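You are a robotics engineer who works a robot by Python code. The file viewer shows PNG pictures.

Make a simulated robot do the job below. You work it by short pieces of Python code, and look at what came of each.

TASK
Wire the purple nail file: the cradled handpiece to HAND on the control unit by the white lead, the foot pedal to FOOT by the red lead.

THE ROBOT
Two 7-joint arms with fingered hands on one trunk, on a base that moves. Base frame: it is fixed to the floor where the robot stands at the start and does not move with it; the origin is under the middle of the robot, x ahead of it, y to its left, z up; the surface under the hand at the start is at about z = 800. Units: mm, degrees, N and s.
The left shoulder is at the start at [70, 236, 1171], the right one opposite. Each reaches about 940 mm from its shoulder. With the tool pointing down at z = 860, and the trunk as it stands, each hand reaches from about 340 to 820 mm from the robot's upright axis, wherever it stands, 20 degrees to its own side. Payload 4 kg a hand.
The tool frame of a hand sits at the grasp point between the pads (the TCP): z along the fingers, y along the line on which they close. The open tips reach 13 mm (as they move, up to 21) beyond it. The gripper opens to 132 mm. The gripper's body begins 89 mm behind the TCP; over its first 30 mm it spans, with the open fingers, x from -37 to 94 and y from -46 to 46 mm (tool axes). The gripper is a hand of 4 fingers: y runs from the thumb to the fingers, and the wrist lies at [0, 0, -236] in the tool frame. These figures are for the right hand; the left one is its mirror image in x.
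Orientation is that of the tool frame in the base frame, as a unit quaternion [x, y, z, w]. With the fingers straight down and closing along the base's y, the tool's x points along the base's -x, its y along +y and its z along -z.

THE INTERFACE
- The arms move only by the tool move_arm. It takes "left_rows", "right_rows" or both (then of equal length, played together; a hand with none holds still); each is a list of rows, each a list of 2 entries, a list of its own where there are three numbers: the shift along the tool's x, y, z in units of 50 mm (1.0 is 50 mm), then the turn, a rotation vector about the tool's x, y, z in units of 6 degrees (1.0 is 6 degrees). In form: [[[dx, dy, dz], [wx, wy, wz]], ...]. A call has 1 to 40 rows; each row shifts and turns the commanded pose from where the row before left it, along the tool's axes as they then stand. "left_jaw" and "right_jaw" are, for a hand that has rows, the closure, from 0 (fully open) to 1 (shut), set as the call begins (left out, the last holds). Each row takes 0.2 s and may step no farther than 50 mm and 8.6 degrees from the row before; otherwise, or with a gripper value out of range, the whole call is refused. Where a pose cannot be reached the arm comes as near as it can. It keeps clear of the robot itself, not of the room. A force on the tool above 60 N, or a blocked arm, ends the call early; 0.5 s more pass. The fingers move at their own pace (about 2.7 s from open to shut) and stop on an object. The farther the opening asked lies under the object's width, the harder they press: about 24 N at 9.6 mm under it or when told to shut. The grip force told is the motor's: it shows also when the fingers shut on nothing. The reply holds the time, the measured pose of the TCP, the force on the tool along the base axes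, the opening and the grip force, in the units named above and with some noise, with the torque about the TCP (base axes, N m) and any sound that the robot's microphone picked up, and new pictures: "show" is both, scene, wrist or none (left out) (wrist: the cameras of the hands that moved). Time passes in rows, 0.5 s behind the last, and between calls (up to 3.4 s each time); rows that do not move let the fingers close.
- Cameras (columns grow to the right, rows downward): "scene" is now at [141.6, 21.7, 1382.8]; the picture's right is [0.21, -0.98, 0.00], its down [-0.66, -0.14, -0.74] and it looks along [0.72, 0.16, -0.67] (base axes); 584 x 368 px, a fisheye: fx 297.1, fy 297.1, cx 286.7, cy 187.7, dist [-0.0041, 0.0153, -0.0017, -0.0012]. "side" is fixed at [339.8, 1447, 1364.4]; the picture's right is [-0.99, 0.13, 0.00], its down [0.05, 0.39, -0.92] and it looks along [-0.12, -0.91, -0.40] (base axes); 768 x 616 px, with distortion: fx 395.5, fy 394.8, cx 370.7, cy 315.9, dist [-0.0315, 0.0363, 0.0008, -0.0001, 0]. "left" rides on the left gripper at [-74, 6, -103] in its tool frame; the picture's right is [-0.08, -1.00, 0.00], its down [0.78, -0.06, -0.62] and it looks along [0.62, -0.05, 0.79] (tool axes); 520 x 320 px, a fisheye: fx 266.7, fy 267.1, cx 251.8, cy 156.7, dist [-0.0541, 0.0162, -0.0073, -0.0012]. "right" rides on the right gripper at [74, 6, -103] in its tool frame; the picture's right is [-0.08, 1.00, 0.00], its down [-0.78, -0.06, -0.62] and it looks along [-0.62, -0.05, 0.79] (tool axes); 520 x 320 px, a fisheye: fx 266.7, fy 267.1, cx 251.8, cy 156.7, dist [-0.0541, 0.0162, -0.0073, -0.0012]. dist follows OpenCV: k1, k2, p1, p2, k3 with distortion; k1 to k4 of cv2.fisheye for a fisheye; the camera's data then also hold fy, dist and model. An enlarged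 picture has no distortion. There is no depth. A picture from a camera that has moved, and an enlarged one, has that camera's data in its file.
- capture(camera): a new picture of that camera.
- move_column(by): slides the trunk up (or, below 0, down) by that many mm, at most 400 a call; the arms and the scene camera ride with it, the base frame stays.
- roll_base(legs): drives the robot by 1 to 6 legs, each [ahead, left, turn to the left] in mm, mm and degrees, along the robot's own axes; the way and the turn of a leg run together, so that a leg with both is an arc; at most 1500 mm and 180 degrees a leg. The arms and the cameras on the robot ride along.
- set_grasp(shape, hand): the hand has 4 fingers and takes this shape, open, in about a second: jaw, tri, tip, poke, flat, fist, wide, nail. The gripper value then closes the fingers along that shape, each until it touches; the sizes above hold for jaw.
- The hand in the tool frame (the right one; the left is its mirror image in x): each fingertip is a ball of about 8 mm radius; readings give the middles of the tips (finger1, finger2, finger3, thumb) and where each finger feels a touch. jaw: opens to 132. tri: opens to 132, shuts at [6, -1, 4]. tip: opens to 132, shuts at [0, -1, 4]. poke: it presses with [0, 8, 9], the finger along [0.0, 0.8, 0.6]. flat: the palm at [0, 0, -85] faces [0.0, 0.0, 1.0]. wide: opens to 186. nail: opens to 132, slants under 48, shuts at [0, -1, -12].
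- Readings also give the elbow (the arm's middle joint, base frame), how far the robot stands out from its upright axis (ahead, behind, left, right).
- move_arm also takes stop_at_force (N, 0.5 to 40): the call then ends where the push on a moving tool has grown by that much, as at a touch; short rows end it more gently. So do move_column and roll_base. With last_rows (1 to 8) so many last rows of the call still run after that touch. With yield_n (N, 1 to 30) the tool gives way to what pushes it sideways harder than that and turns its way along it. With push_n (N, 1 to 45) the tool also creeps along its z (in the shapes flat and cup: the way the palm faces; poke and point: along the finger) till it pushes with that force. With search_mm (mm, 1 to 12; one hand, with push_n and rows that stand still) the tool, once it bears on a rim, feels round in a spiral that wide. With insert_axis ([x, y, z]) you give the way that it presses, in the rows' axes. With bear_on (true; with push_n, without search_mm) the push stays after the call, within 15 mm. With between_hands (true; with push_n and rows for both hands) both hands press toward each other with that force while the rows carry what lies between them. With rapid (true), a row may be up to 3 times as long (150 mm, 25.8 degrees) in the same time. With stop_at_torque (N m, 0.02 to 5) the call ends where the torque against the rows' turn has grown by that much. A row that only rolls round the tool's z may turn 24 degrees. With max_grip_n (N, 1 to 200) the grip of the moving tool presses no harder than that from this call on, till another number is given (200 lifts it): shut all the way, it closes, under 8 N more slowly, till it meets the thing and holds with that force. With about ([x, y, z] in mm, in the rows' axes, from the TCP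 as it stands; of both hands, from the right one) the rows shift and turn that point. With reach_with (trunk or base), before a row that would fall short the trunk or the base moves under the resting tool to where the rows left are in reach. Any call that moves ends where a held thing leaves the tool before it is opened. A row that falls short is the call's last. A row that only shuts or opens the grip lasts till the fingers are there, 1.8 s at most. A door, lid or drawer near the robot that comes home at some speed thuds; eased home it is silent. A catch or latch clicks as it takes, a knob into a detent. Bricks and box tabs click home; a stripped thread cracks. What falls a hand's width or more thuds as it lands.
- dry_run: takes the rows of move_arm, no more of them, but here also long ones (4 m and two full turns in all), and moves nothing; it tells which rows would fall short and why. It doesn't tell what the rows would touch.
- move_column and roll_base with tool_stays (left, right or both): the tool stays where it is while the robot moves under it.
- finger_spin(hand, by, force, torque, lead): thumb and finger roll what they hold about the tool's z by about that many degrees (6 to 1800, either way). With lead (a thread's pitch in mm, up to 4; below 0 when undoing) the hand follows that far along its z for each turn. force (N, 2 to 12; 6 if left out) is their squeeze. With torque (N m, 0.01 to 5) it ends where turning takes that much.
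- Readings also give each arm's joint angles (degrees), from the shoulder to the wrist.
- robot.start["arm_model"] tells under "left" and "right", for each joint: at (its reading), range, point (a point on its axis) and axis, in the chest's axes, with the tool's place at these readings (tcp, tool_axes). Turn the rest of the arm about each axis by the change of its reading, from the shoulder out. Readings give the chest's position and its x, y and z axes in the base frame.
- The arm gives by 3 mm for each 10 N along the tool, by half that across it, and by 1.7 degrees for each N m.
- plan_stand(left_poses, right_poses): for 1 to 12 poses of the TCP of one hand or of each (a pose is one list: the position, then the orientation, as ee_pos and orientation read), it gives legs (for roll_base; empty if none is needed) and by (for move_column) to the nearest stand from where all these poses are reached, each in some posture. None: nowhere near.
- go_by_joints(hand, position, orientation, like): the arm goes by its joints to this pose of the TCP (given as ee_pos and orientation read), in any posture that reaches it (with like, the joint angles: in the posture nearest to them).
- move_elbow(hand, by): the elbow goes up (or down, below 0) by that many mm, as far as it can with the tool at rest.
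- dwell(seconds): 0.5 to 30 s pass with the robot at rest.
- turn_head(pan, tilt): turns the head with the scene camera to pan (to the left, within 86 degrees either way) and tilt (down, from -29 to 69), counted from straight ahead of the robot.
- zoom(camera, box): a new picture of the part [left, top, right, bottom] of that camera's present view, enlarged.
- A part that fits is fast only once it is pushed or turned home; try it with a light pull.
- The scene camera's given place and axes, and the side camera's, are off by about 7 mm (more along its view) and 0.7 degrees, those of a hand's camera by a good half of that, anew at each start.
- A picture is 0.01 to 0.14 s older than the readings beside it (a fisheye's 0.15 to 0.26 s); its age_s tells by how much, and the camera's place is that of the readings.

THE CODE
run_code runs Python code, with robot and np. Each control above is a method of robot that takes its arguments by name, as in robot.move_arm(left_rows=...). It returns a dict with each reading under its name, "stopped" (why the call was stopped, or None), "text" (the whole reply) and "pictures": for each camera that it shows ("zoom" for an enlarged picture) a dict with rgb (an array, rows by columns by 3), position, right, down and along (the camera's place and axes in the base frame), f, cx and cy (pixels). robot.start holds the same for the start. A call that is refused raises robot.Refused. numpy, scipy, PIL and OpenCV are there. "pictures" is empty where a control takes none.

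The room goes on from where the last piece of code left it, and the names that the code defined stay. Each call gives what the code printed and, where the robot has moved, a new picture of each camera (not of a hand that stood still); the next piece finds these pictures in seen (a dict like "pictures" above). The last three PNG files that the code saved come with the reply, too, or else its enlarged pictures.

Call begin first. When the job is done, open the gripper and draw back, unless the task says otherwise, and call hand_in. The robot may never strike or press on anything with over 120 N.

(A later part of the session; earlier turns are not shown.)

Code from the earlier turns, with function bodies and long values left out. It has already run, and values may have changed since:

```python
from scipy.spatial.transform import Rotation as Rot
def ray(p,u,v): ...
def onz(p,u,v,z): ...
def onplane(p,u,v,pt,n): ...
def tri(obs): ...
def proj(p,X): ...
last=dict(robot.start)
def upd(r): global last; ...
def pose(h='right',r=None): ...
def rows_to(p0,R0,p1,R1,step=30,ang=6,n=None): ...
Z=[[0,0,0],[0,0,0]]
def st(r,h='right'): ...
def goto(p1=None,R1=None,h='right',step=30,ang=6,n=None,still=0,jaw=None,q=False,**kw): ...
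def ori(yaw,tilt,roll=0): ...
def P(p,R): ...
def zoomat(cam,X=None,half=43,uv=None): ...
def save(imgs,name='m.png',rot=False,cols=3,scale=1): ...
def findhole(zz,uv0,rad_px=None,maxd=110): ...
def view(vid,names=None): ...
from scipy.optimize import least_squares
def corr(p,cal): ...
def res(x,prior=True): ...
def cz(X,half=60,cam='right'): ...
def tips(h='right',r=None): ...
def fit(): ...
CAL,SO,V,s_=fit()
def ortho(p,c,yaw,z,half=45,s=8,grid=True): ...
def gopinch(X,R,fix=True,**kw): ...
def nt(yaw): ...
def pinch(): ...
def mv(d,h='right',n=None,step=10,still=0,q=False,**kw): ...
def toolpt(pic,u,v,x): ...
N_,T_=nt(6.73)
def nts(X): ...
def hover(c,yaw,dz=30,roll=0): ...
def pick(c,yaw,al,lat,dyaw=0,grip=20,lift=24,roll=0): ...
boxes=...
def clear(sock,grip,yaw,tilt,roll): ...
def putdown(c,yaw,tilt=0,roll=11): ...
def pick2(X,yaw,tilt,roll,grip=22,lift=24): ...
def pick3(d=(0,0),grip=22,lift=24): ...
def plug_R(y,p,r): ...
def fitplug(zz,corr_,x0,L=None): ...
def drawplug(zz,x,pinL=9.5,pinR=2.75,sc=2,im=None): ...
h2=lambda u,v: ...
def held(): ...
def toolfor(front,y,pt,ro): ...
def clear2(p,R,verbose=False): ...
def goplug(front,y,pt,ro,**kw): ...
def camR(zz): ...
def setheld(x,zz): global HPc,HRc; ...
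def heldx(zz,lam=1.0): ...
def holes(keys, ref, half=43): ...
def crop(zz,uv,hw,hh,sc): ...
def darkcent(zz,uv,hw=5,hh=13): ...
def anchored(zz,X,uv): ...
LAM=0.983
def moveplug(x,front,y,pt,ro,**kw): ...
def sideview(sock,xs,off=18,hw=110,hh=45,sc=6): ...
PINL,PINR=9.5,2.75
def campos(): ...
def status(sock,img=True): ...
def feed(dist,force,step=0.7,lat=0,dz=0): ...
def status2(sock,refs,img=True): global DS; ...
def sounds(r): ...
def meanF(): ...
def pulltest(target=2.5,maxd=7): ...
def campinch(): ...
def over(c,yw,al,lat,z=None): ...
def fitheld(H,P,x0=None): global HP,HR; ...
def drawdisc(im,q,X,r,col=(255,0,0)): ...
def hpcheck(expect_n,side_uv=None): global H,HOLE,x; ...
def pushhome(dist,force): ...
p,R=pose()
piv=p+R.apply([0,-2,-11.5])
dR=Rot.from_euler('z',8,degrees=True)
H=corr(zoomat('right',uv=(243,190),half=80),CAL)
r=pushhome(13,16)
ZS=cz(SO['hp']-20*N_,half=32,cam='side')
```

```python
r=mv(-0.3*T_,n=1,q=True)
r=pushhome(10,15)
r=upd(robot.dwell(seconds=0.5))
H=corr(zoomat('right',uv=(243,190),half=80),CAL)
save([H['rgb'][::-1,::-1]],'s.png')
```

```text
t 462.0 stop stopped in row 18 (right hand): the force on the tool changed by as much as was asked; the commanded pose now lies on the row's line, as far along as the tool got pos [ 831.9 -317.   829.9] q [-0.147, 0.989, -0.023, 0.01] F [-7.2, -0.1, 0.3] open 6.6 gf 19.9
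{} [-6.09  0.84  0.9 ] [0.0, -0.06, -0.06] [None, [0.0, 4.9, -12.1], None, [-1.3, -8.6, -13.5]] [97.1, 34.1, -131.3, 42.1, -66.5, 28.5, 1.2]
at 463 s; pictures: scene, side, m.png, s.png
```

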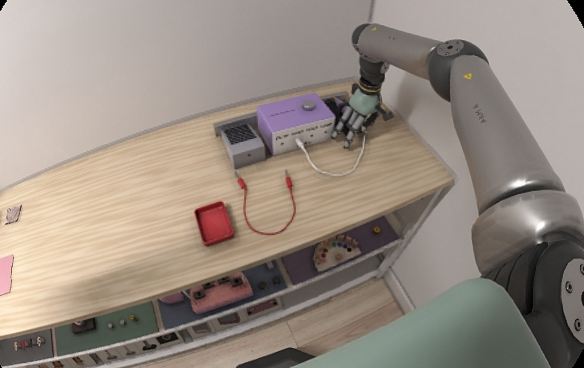

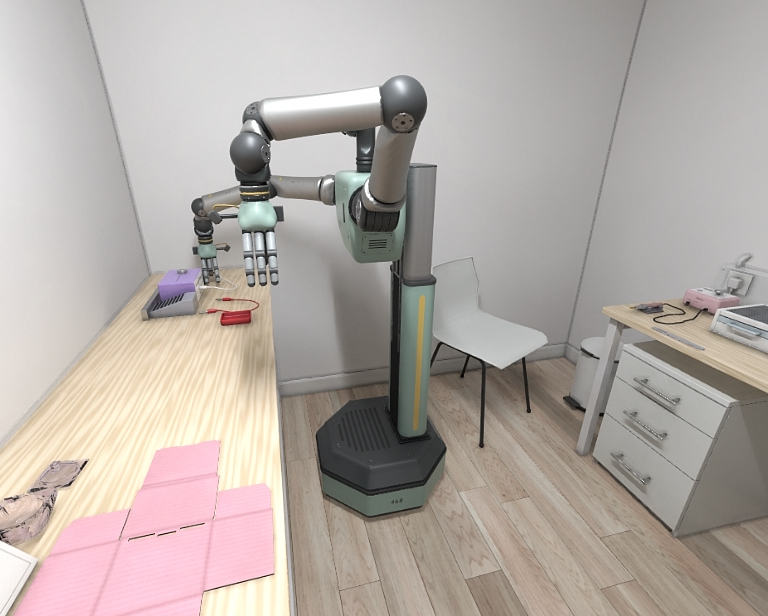

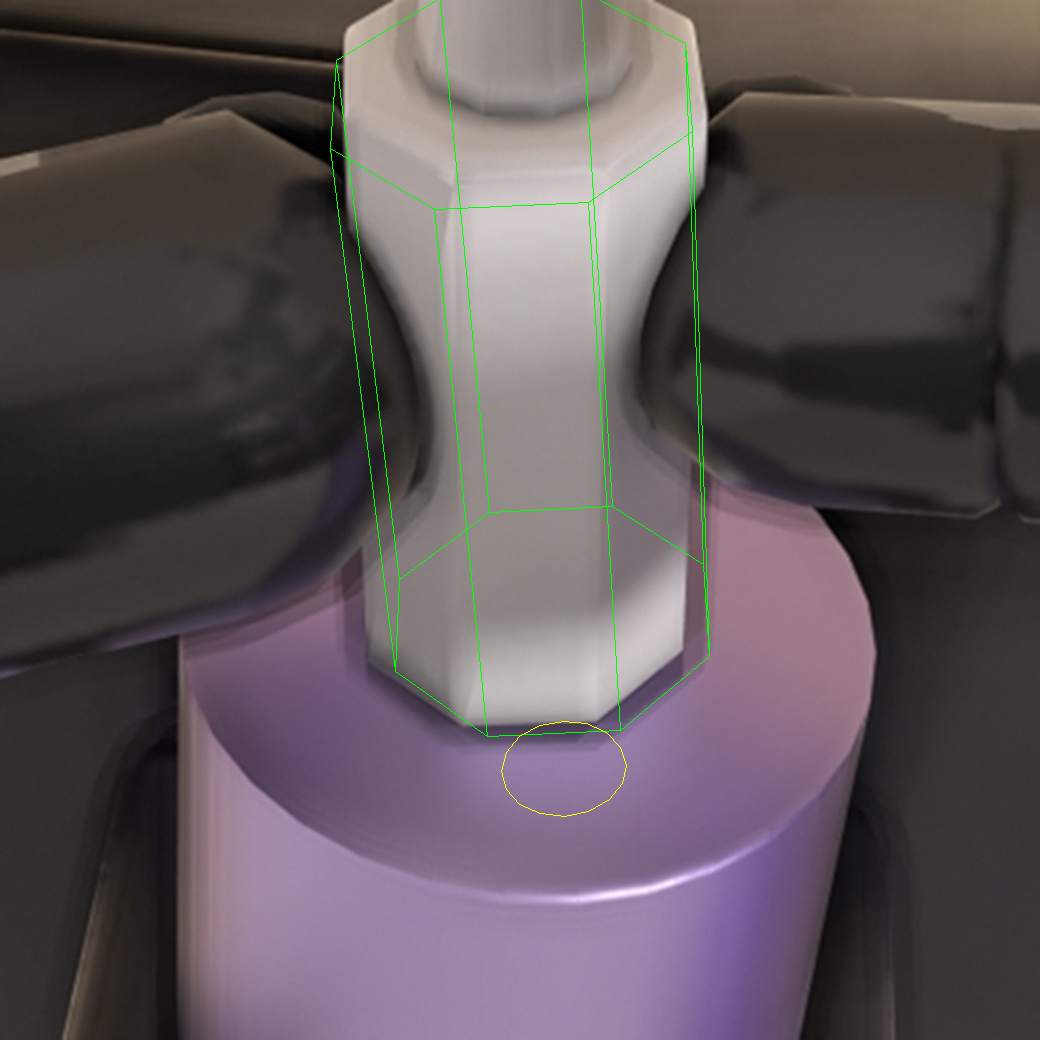

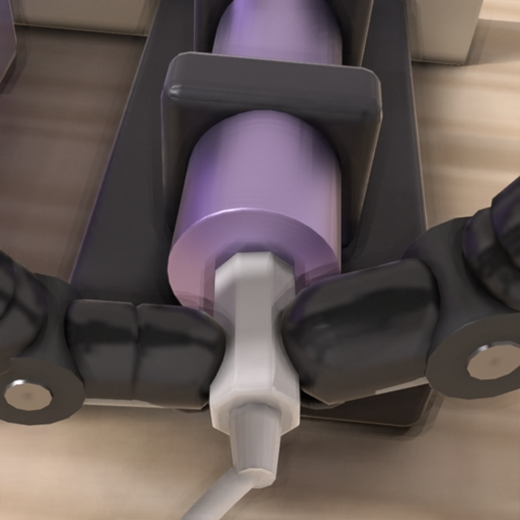

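```python
H=corr(zoomat('right',uv=(243,180),half=43),CAL)
x=fitheld(H,[(598,719),(464,724),(683,651),(369,661),(692,20),(707,114),(345,35),(344,127),(455,185),(610,178)])
xu=heldx(H); Rp=plug_R(*xu[3:])
edge=[(180,650),(205,735),(300,830),(420,884),(560,902),(690,878),(790,815),(860,722),(876,655),(860,575)]
def fd(v):
    c=xu[:3]+N_*v[0]+T_*v[1]+np.array([0,0,v[2]])
    return [np.linalg.norm(onplane(H,*h2(*uv),c,N_)-c)-v[3] for uv in edge]+[v[2]*3,(v[1])*0.3]
s=least_squares(fd,[1,0,0,14.5]); print(s.x,s.fun)
```

```text
fit [ 849.35 -316.    839.24   10.98    0.54   -7.1 ] err 3.132606638714165
front in tool [-16.21  -2.72 -10.88] axis [-0.99 -0.1   0.01] pinch in plug [-16.2   -1.     0.41]
[ 0.77  0.26  0.   14.66] [-0.17  0.05  0.04  0.07  0.12  0.07 -0.25 -0.15  0.05  0.18  0.    0.08]
at 463 s; pictures: 586_zoom.png
```

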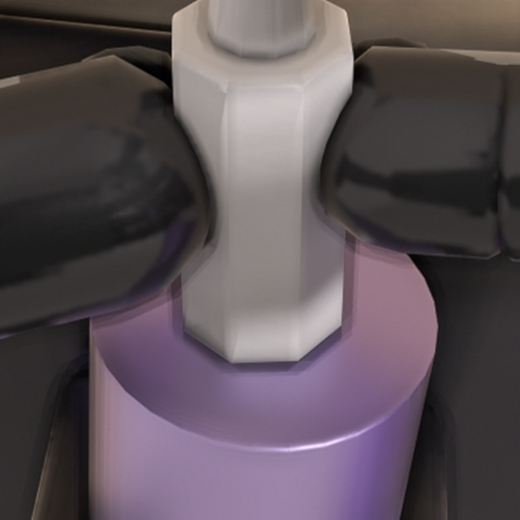

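```python
p,R=pose(); piv=p+R.apply(HP); dR=Rot.from_euler('z',-3.5,degrees=True)
r=goto(piv+dR.apply(p-piv),dR*R,n=8,stop_at_force=6); print(meanF(),last['right_torque'],last.get('right_touch'))
r=feed(3,8,step=0.5); print(meanF(),last['right_torque'],last.get('right_touch'))
Ha=corr(zoomat('right',uv=(243,190),half=80),CAL)
F=pulltest(target=2.5,maxd=10)
Hb=corr(zoomat('right',uv=(243,190),half=80),CAL)
save([ortho(Ha,heldx(Ha,LAM)[:3]+10*N_,6.73,840.5,half=45,s=7),ortho(Hb,heldx(Hb,LAM)[:3]+10*N_,6.73,840.5,half=45,s=7)])
```

```text
t 465.1 stop None pos [ 832.6 -315.7  829.6] q [-0.121, 0.992, -0.022, 0.009] F [-6.8, -1.8, 0.4] open 6.1 gf 20.1
[-6.79 -0.17  1.06] [0.0, -0.09, 0.21] [None, [-0.4, 4.6, -11.8], [-30.4, 76.6, -18.9], [-1.3, -8.2, -11.5]]
t 467.1 stop None pos [ 833.  -315.9  829.5] q [-0.122, 0.992, -0.022, 0.009] F [-11.8, -0.9, 1.4] open 6.0 gf 20.5
[-12.     0.53   1.68] [0.0, -0.16, 0.26] [None, [0.1, 4.6, -11.4], [-30.4, 77.5, -18.1], [-0.9, -8.7, -11.9]]
1.2 [-9.62 -0.42  1.92] {}
2.4 [-8.83  0.19  0.11] {}
3.6 [-5.76  0.44  1.07] {}
4.8 [-1.54 -0.57 -0.07] {}
5.5 [-0.12 -1.23 -0.42] {}
5.9 [ 4.08 -0.74 -0.14] {}
at 476 s; pictures: scene, right, side, m.png
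```

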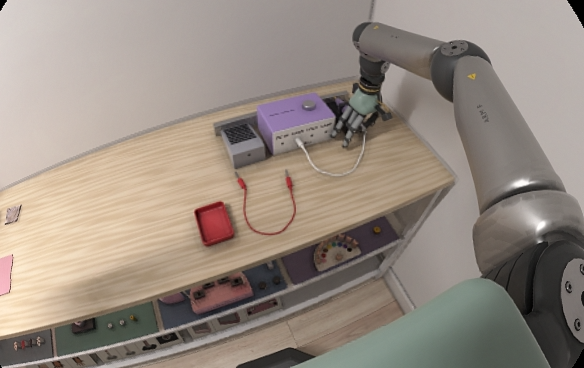

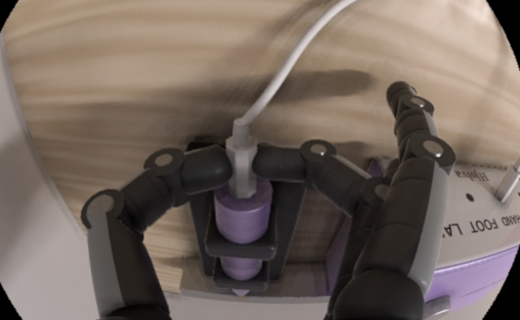

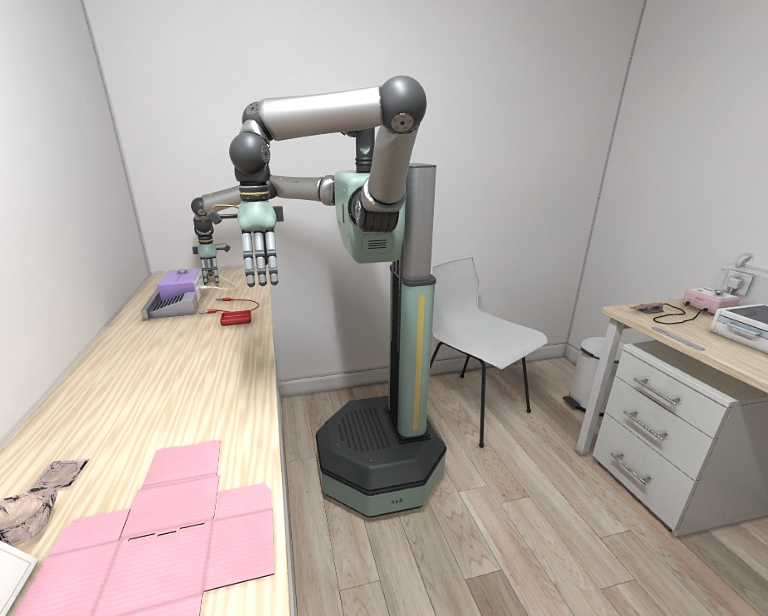

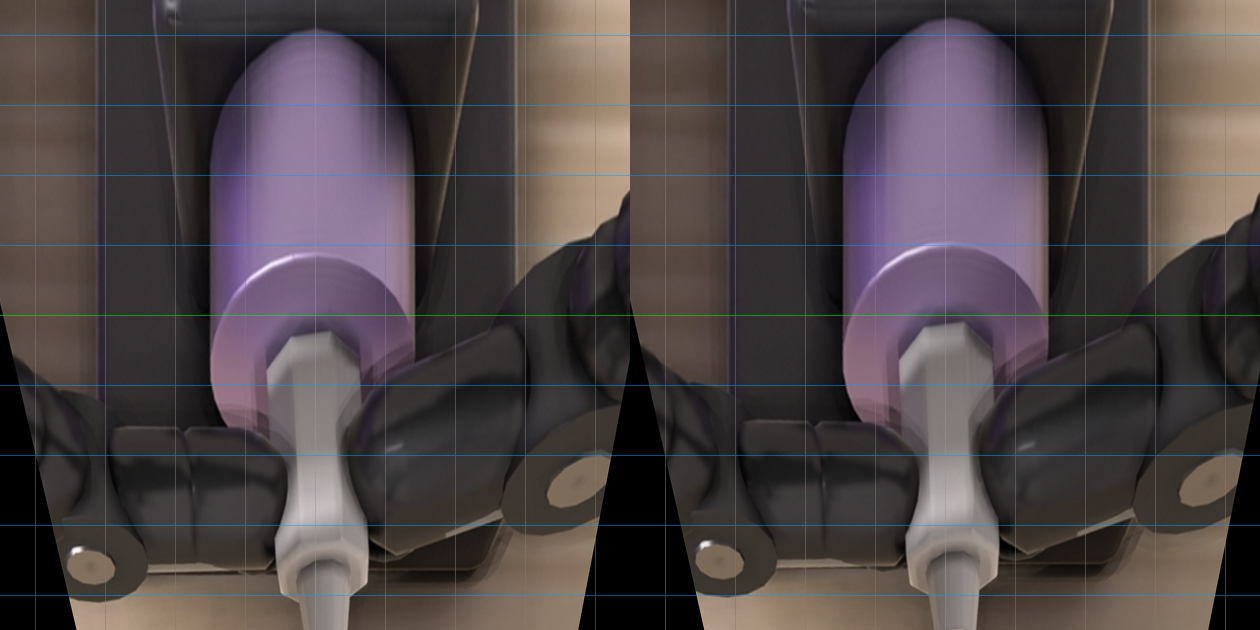

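```python
r=mv(1.5*N_,step=0.5); print(meanF())
r=upd(robot.move_arm(right_rows=[Z]*4,right_jaw=0.925)); st(r); print(r['right_fingertips'],r.get('right_touch'),meanF())
r=mv(-6*N_,step=1,stop_at_force=3); print(r['right_fingertips'],r.get('right_touch'))
r=upd(robot.move_arm(right_rows=[Z]*5,right_jaw=0.83)); st(r); print(r['right_fingertips'],r.get('right_touch'),meanF())
r=mv(-4*N_+[0,0,25],step=2.5,stop_at_force=4); print(sounds(r))
r=mv(-25*N_+[0,0,50],step=8,still=3)
H=cz(SO['hp']+10*N_,half=60)
ZS=cz(SO['hp']-20*N_,half=32,cam='side'); save([crop(ZS,proj(ZS,SO['hp']-5*N_)+[0,60],130,120,4)],'s.png')
save([H['rgb'][::-1,::-1],ortho(H,SO['hp']+10*N_,6.73,840.5,half=45,s=7)])
```

```text
t 476.3 stop None pos [ 832.4 -316.8  830.6] q [-0.12, 0.992, -0.021, 0.009] F [2.5, 0.8, -1.0] open 6.2 gf 20.1
[ 2.97  0.48 -1.65]
t 478.2 stop None pos [ 831.2 -315.8  830. ] q [-0.119, 0.993, -0.022, 0.01] F [-0.7, 0.7, 0.5] open 10.7 gf 0.0
[[22.4, 78.5, 4.0], [0.5, 11.5, -10.5], [-22.6, 85.8, 1.6], [-0.7, -16.7, -13.0]] [None, [-0.1, 5.9, -11.1], None, [-1.4, -7.3, -11.1]] [-0.21  1.3  -0.07]
t 480.6 stop None pos [ 826.4 -316.7  830.4] q [-0.119, 0.993, -0.022, 0.01] F [1.9, 1.0, -0.1] open 9.5 gf 0.1
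[[22.4, 78.5, 4.0], [-0.3, 11.1, -10.1], [-22.9, 87.1, -0.1], [0.4, -16.0, -11.8]] [None, [0.2, 4.4, -12.1], None, [0.5, -9.8, -12.3]]
t 482.2 stop None pos [ 825.9 -317.   830.4] q [-0.118, 0.993, -0.022, 0.009] F [0.8, 0.4, 0.2] open 23.2 gf 0.0
[[23.2, 102.1, -12.5], [0.3, 20.2, -9.9], [-22.7, 102.1, -11.6], [0.1, -21.4, -12.8]] None [-0.39 -0.04 -0.17]
t 485.5 stop None pos [ 822.1 -317.7  855.5] q [-0.118, 0.993, -0.022, 0.009] F [-0.5, 1.0, 0.3] open 23.2 gf 0.2
{}
t 488.3 stop None pos [ 794.7 -321.6  904.2] q [-0.118, 0.993, -0.022, 0.009] F [0.2, -0.2, -0.1] open 23.2 gf 0.0
at 488 s; pictures: scene, right, side, s.png, m.png
```

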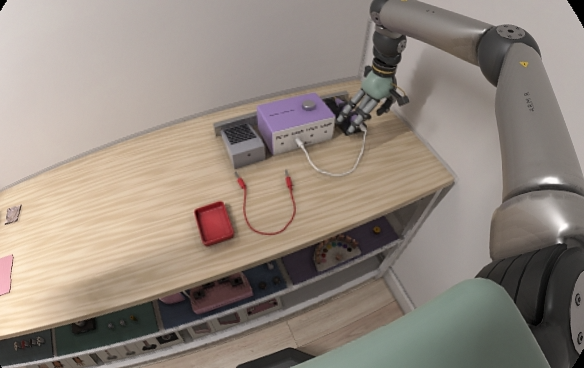

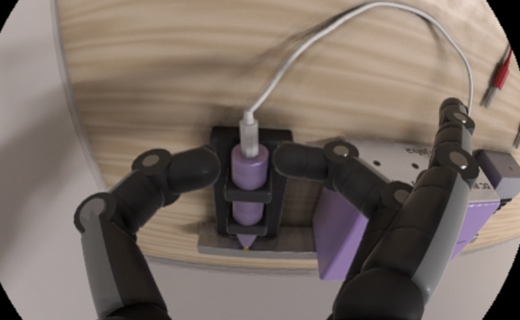

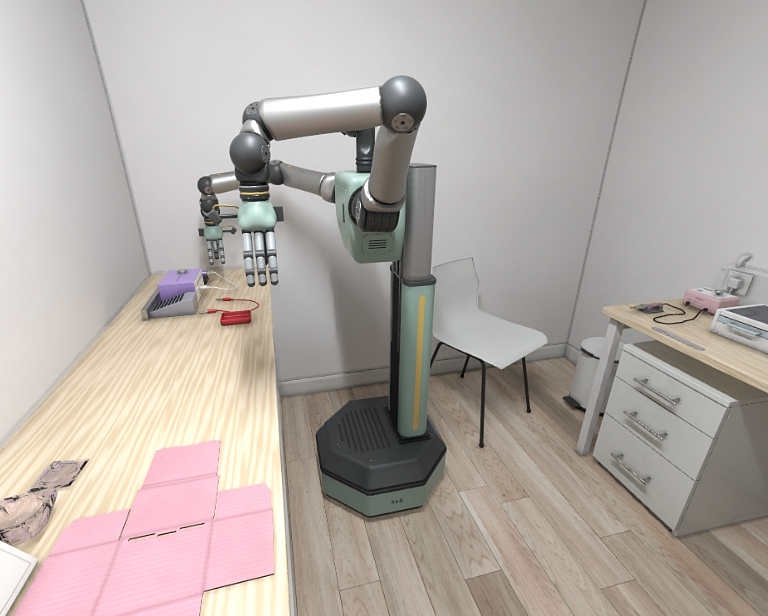

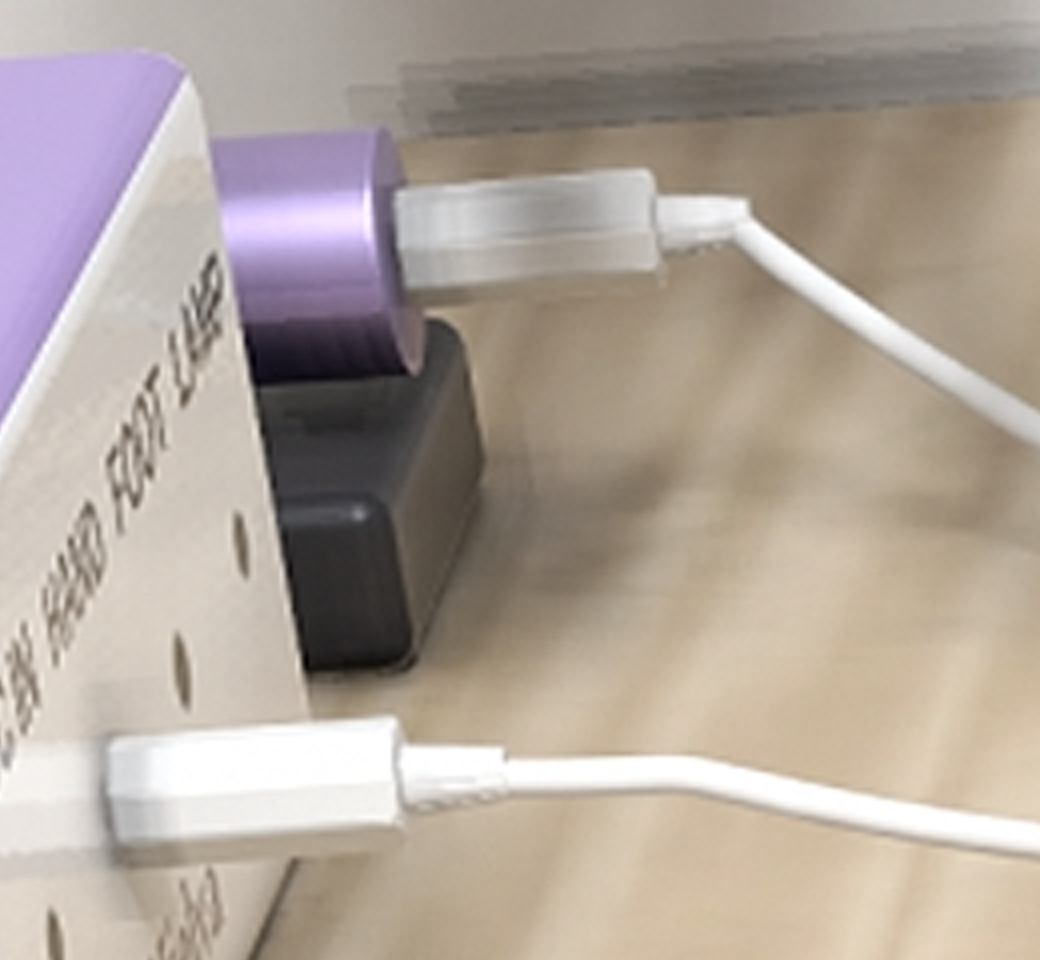

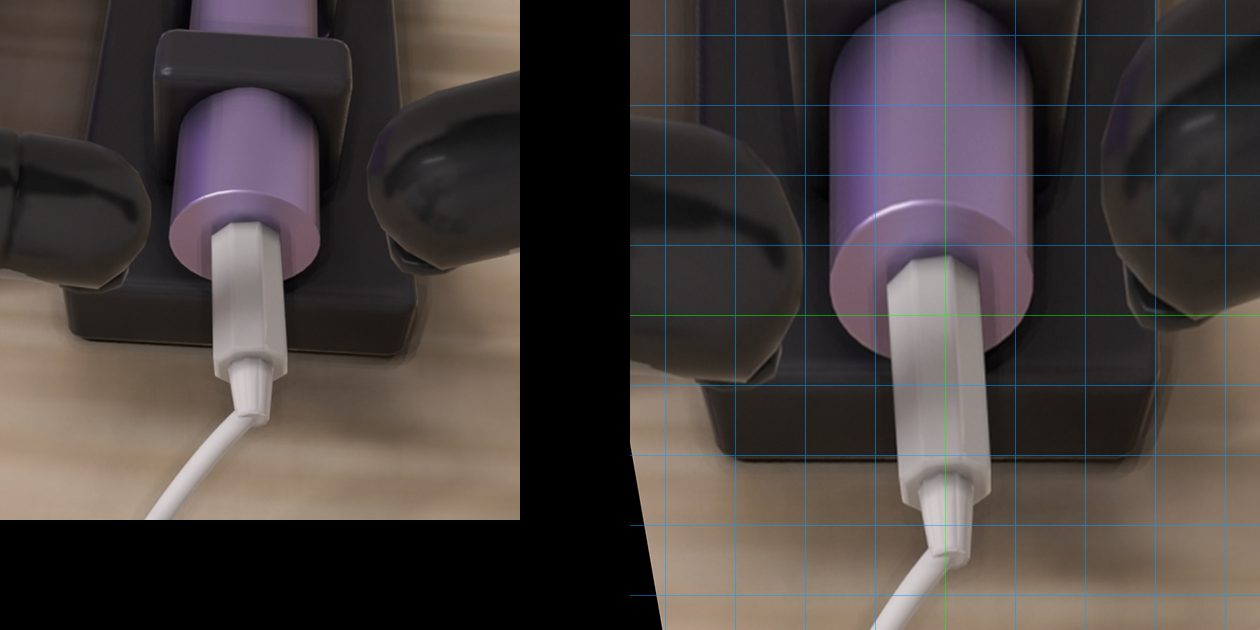

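```python
PIN=np.array([0,-1.0,-11.7])
r=gopinch([730,-120,920],ori(10,0,0),fix=False,step=25,jaw=0.8)
r=gopinch([745,50,870],ori(12,0,0),fix=False,step=20,still=6)
print(last['right_joint angles'],last['right_elbow'])
zz=cz([725,90,807],half=150); print(campinch())
c=[745,53]; yw=20
z2=cz([c[0],c[1],807],half=90)
save([ortho(zz,[720,100],0,818,half=90,s=4),ortho(z2,c,yw,807)])
```

```text
t 490.7 stop None pos [ 731.7 -117.4  908.9] q [-0.087, 0.996, -0.002, 0.001] F [0.0, -1.1, -0.4] open 24.6 gf 0.2
t 494.4 stop None pos [745.1  51.  858.9] q [-0.103, 0.995, 0.004, -0.001] F [0.2, -0.2, 0.3] open 24.6 gf 0.0
[102.0, 16.9, -114.8, 77.0, -71.2, 15.9, 54.0] [563.8, -165.0, 1251.1]
(array([745.81,  48.31, 871.16]), array([  73.87,    4.33, -103.58]))
at 494 s; pictures: scene, right, side, m.png
```

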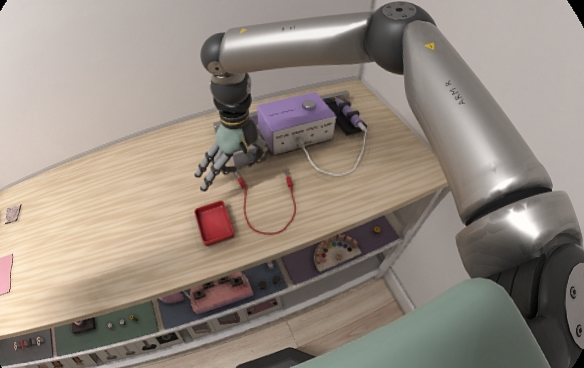

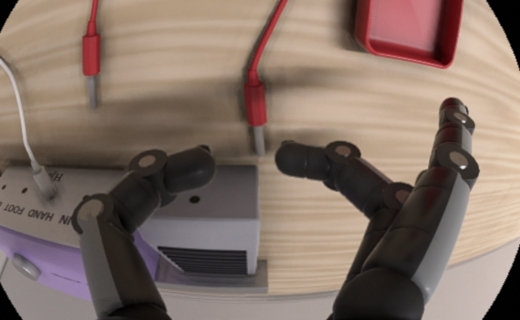

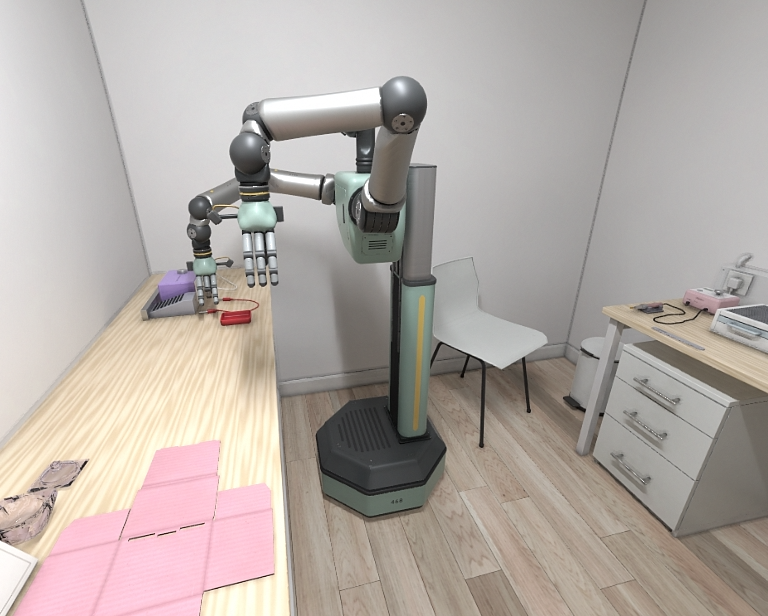

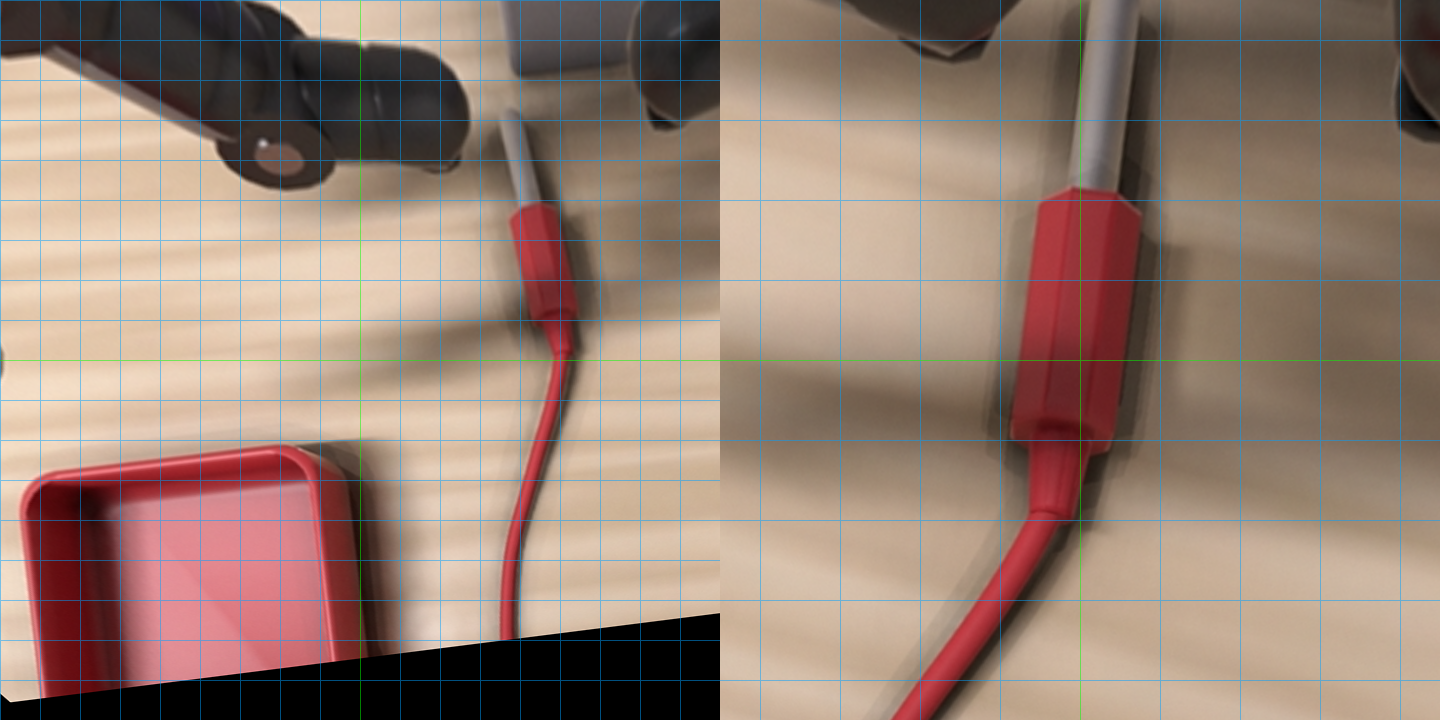

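```python
p,R=pose(); piv=p+R.apply(PIN); dR=ori(9,0,0)*R.inv()
goto(piv+dR.apply(p-piv)+[0,0,-25],dR*R,step=10,still=5)
over([746.5,54.6],13,0,0); print(tips())
```

```text
t 496.1 stop None pos [745.3  48.4 834.8] q [-0.082, 0.997, -0.003, -0.001] F [0.3, 0.1, 0.5] open 24.6 gf 0.1
t 497.8 stop None pos [746.9  55.9 810.6] q [-0.082, 0.997, -0.003, -0.001] F [-0.8, -1.0, 0.7] open 24.6 gf 0.1
[746.81  54.52 822.96]
[[707.35 152.91 822.56]
 [743.8   76.63 820.38]
 [752.63 160.41 821.55]
 [750.2   33.71 823.03]]
at 498 s; pictures: scene, right, side, m.png
```

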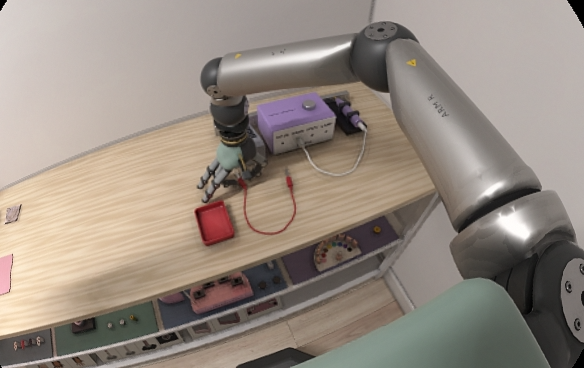

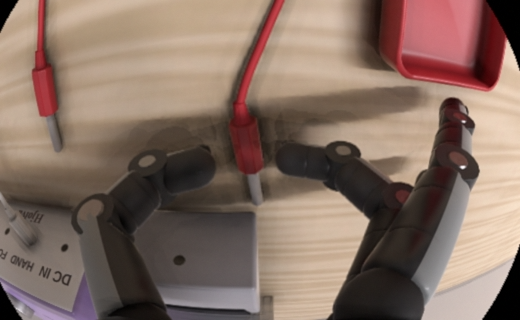

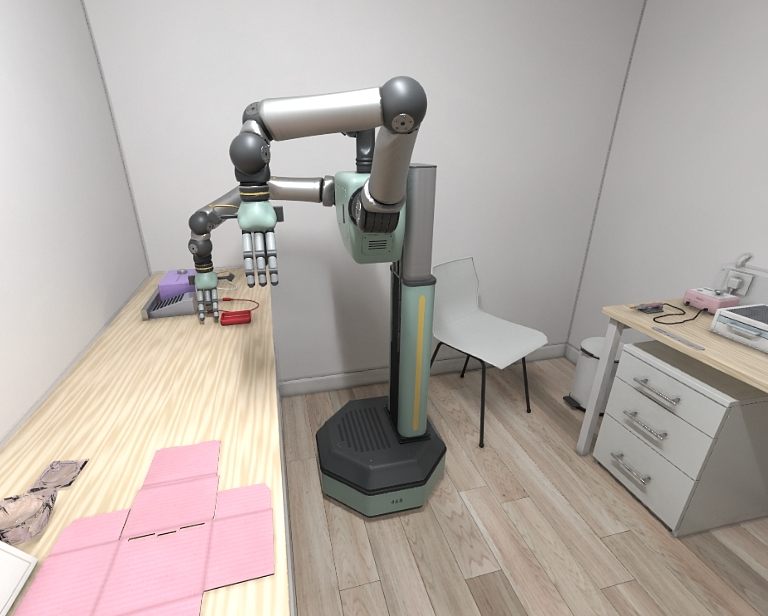

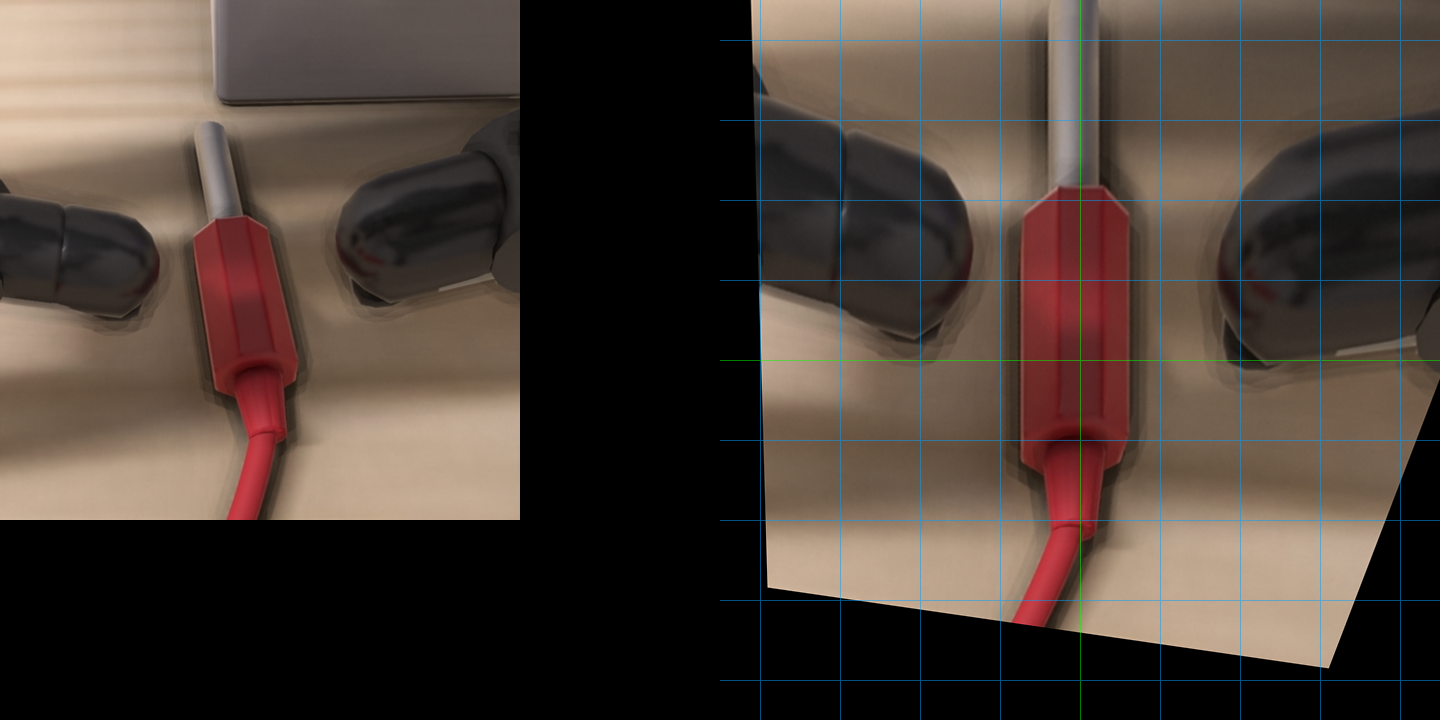

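```python
pick3((-2.0,0.2),lift=32)
H=corr(zoomat('right',uv=(243,180),half=58),CAL); save([H],'s.png',scale=2)
```

```text
touch [742.88  57.69 808.01] stopped in row 11 (right hand): the force on the tool changed by as much as was asked; the commanded pose now lies on the row's line, as far along as the tool got [None, [-0.4, 17.9, -3.0], None, None]
[742.96  57.36 807.7 ] [None, [0.7, 19.0, -2.5], None, [0.2, -23.4, -3.8]]
t 504.2 stop None pos [742.8  59.3 798.9] q [-0.082, 0.997, 0.005, 0.002] F [-1.1, 1.5, 4.7] open 10.5 gf 4.6
[[23.4, 96.6, -6.7], [-0.2, 12.6, -12.3], [-23.2, 95.4, -6.9], [-0.3, -15.1, -14.1]]
t 505.6 stop None pos [743.7  58.4 799.4] q [-0.082, 0.997, 0.008, 0.001] F [-0.3, 2.1, 6.7] open 6.8 gf 22.1
[[23.0, 93.9, -5.2], [-0.5, 10.5, -10.9], [-22.7, 93.4, -4.9], [-0.2, -14.3, -12.7]] [[23.2, 94.4, 0.9], [0.5, 6.8, -12.0], [-23.2, 93.2, 1.0], [0.5, -6.7, -12.6]]
t 507.5 stop None pos [744.1  57.4 826.9] q [-0.082, 0.997, -0.001, 0.001] F [-0.4, 0.7, -0.7] open 6.8 gf 22.1
[[22.7, 87.1, -0.1], [-0.5, 10.5, -10.9], [-23.1, 77.1, 4.5], [-0.2, -14.3, -12.7]] [None, [-0.8, 6.0, -11.9], None, [-0.2, -6.5, -12.7]]
at 508 s; pictures: scene, right, side, m.png, s.png
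```

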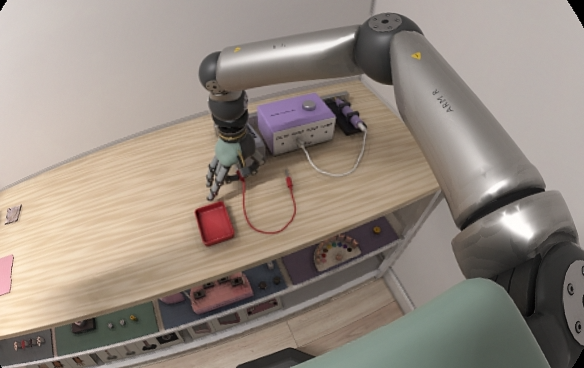

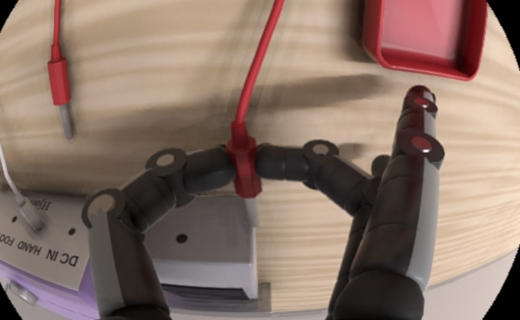

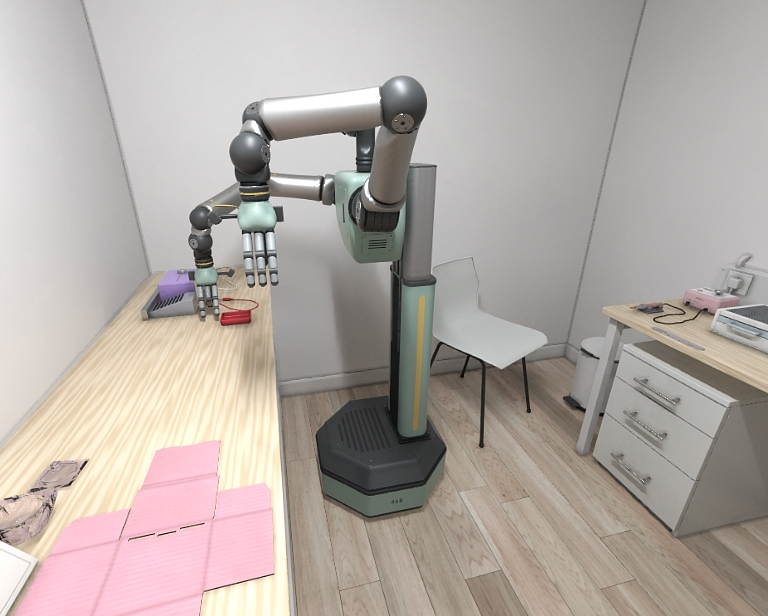

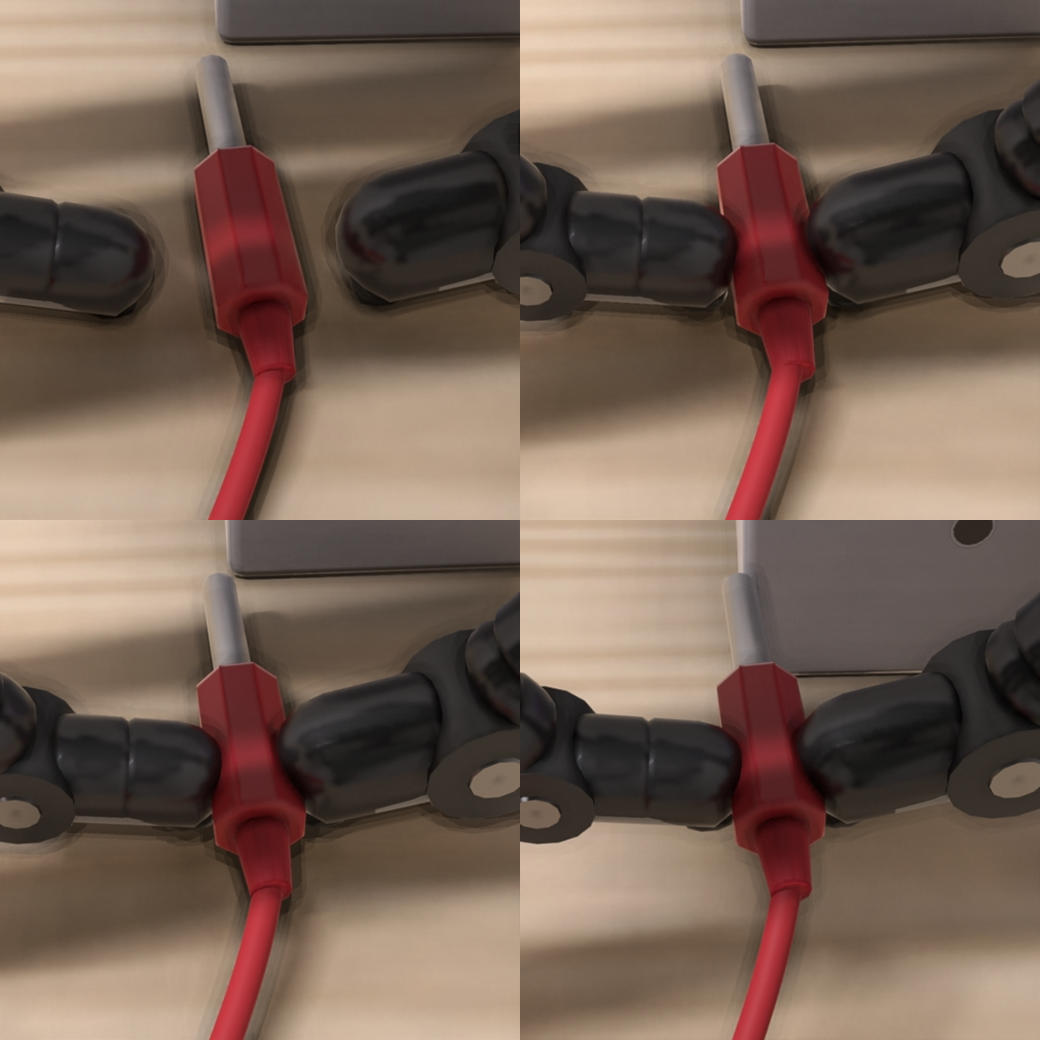

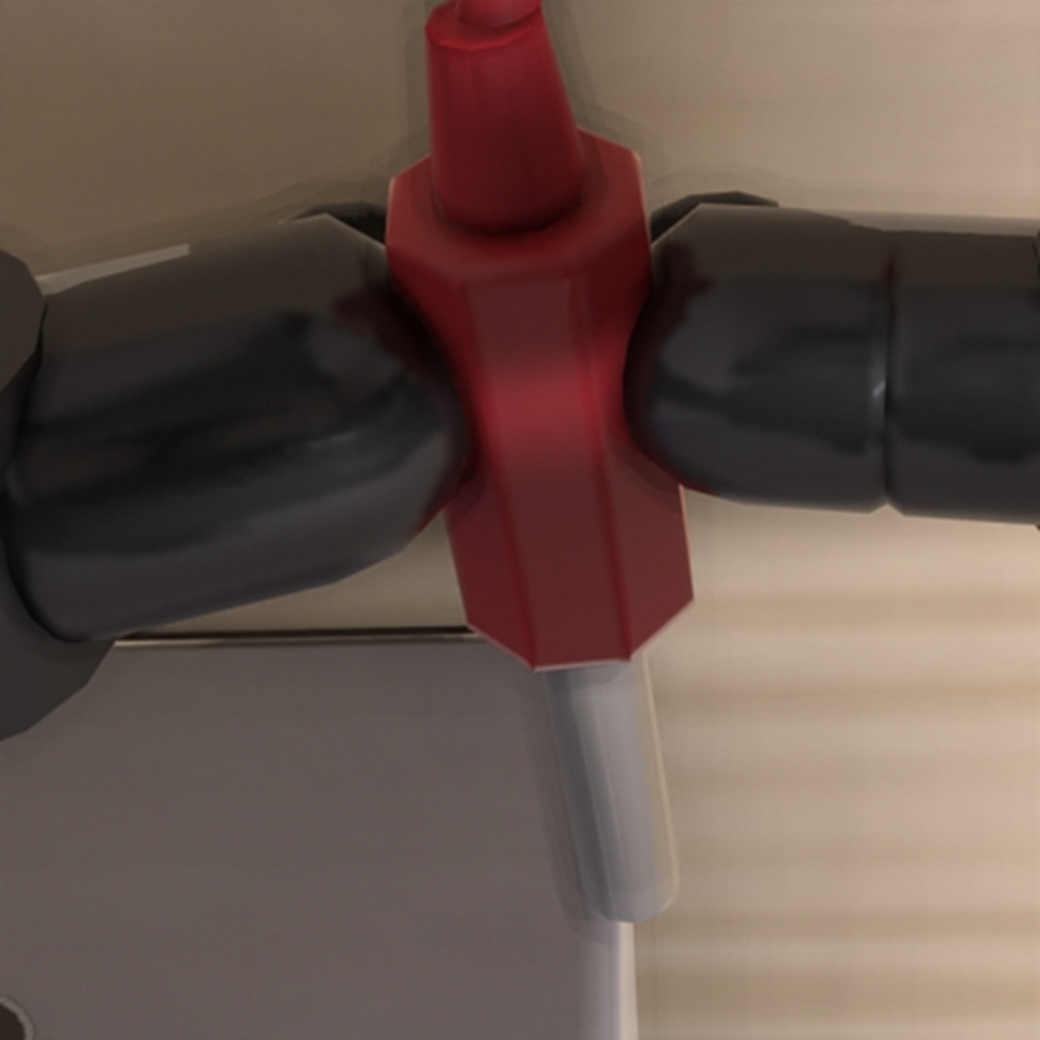

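```python
PINL,PINR=30,3.17
x=fitheld(H,[(631,658),(534,668),(692,598),(467,623),(639,154),(650,222),(390,181),(386,250),(462,290),(578,277)])
save([drawplug(H,heldx(H),pinL=PINL,pinR=PINR)])
for ro in [0,8,15,25]:
    b0=boxes['pedal']; print(ro,clear2(*toolfor(SO['pedal'],6.73,0,ro))[:2],end=' | ')
    boxes['pedal']=([818.7,-117,800],[930,-31,859]); print(clear2(*toolfor(SO['pedal']+14*N_,6.73,0,ro))[:3]); boxes['pedal']=b0
r=moveplug(x,SO['pedal']-44*N_,6.73,0,12,step=5,ang=2,stop_at_force=4)
upd(robot.dwell(seconds=1.2))
ZS=cz(SO['pedal']-25*N_,half=32,cam='side'); save([ZS],'s.png',scale=1.5)
```

```text
fit [762.05  59.47 837.15  10.61  -1.94  -3.04] err 1.8288276376704857
front in tool [-16.85  -0.49 -11.14] axis [-1.    0.02  0.04] pinch in plug [-16.88  -1.14  -0.3 ]
0 [(3.9, 'pedal', 'f3'), (5.5, 'pedal', 'th')] | [(3.9, 'pedal', 'f3'), (4.3, 'unit', 'th'), (5.5, 'pedal', 'th')]
8 [(5.3, 'pedal', 'f3'), (5.5, 'pedal', 'th')] | [(1.4, 'unit', 'th'), (5.3, 'pedal', 'f3'), (5.5, 'pedal', 'th')]
15 [(5.5, 'pedal', 'th'), (6.0, 'pedal', 'mid')] | [(-0.1, 'unit', 'th'), (5.5, 'pedal', 'th'), (6.0, 'pedal', 'mid')]
25 [(5.5, 'pedal', 'th'), (6.2, 'pedal', 'mid')] | [(-1.1, 'unit', 'th'), (5.5, 'pedal', 'th'), (5.6, 'unit', 'palm')]
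t 509.9 stop None pos [746.5  17.3 830. ] q [-0.045, 0.99, 0.13, 0.01] F [0.0, 0.0, -0.5] open 6.8 gf 21.6
at 511 s; pictures: scene, right, side, m.png, s.png
```

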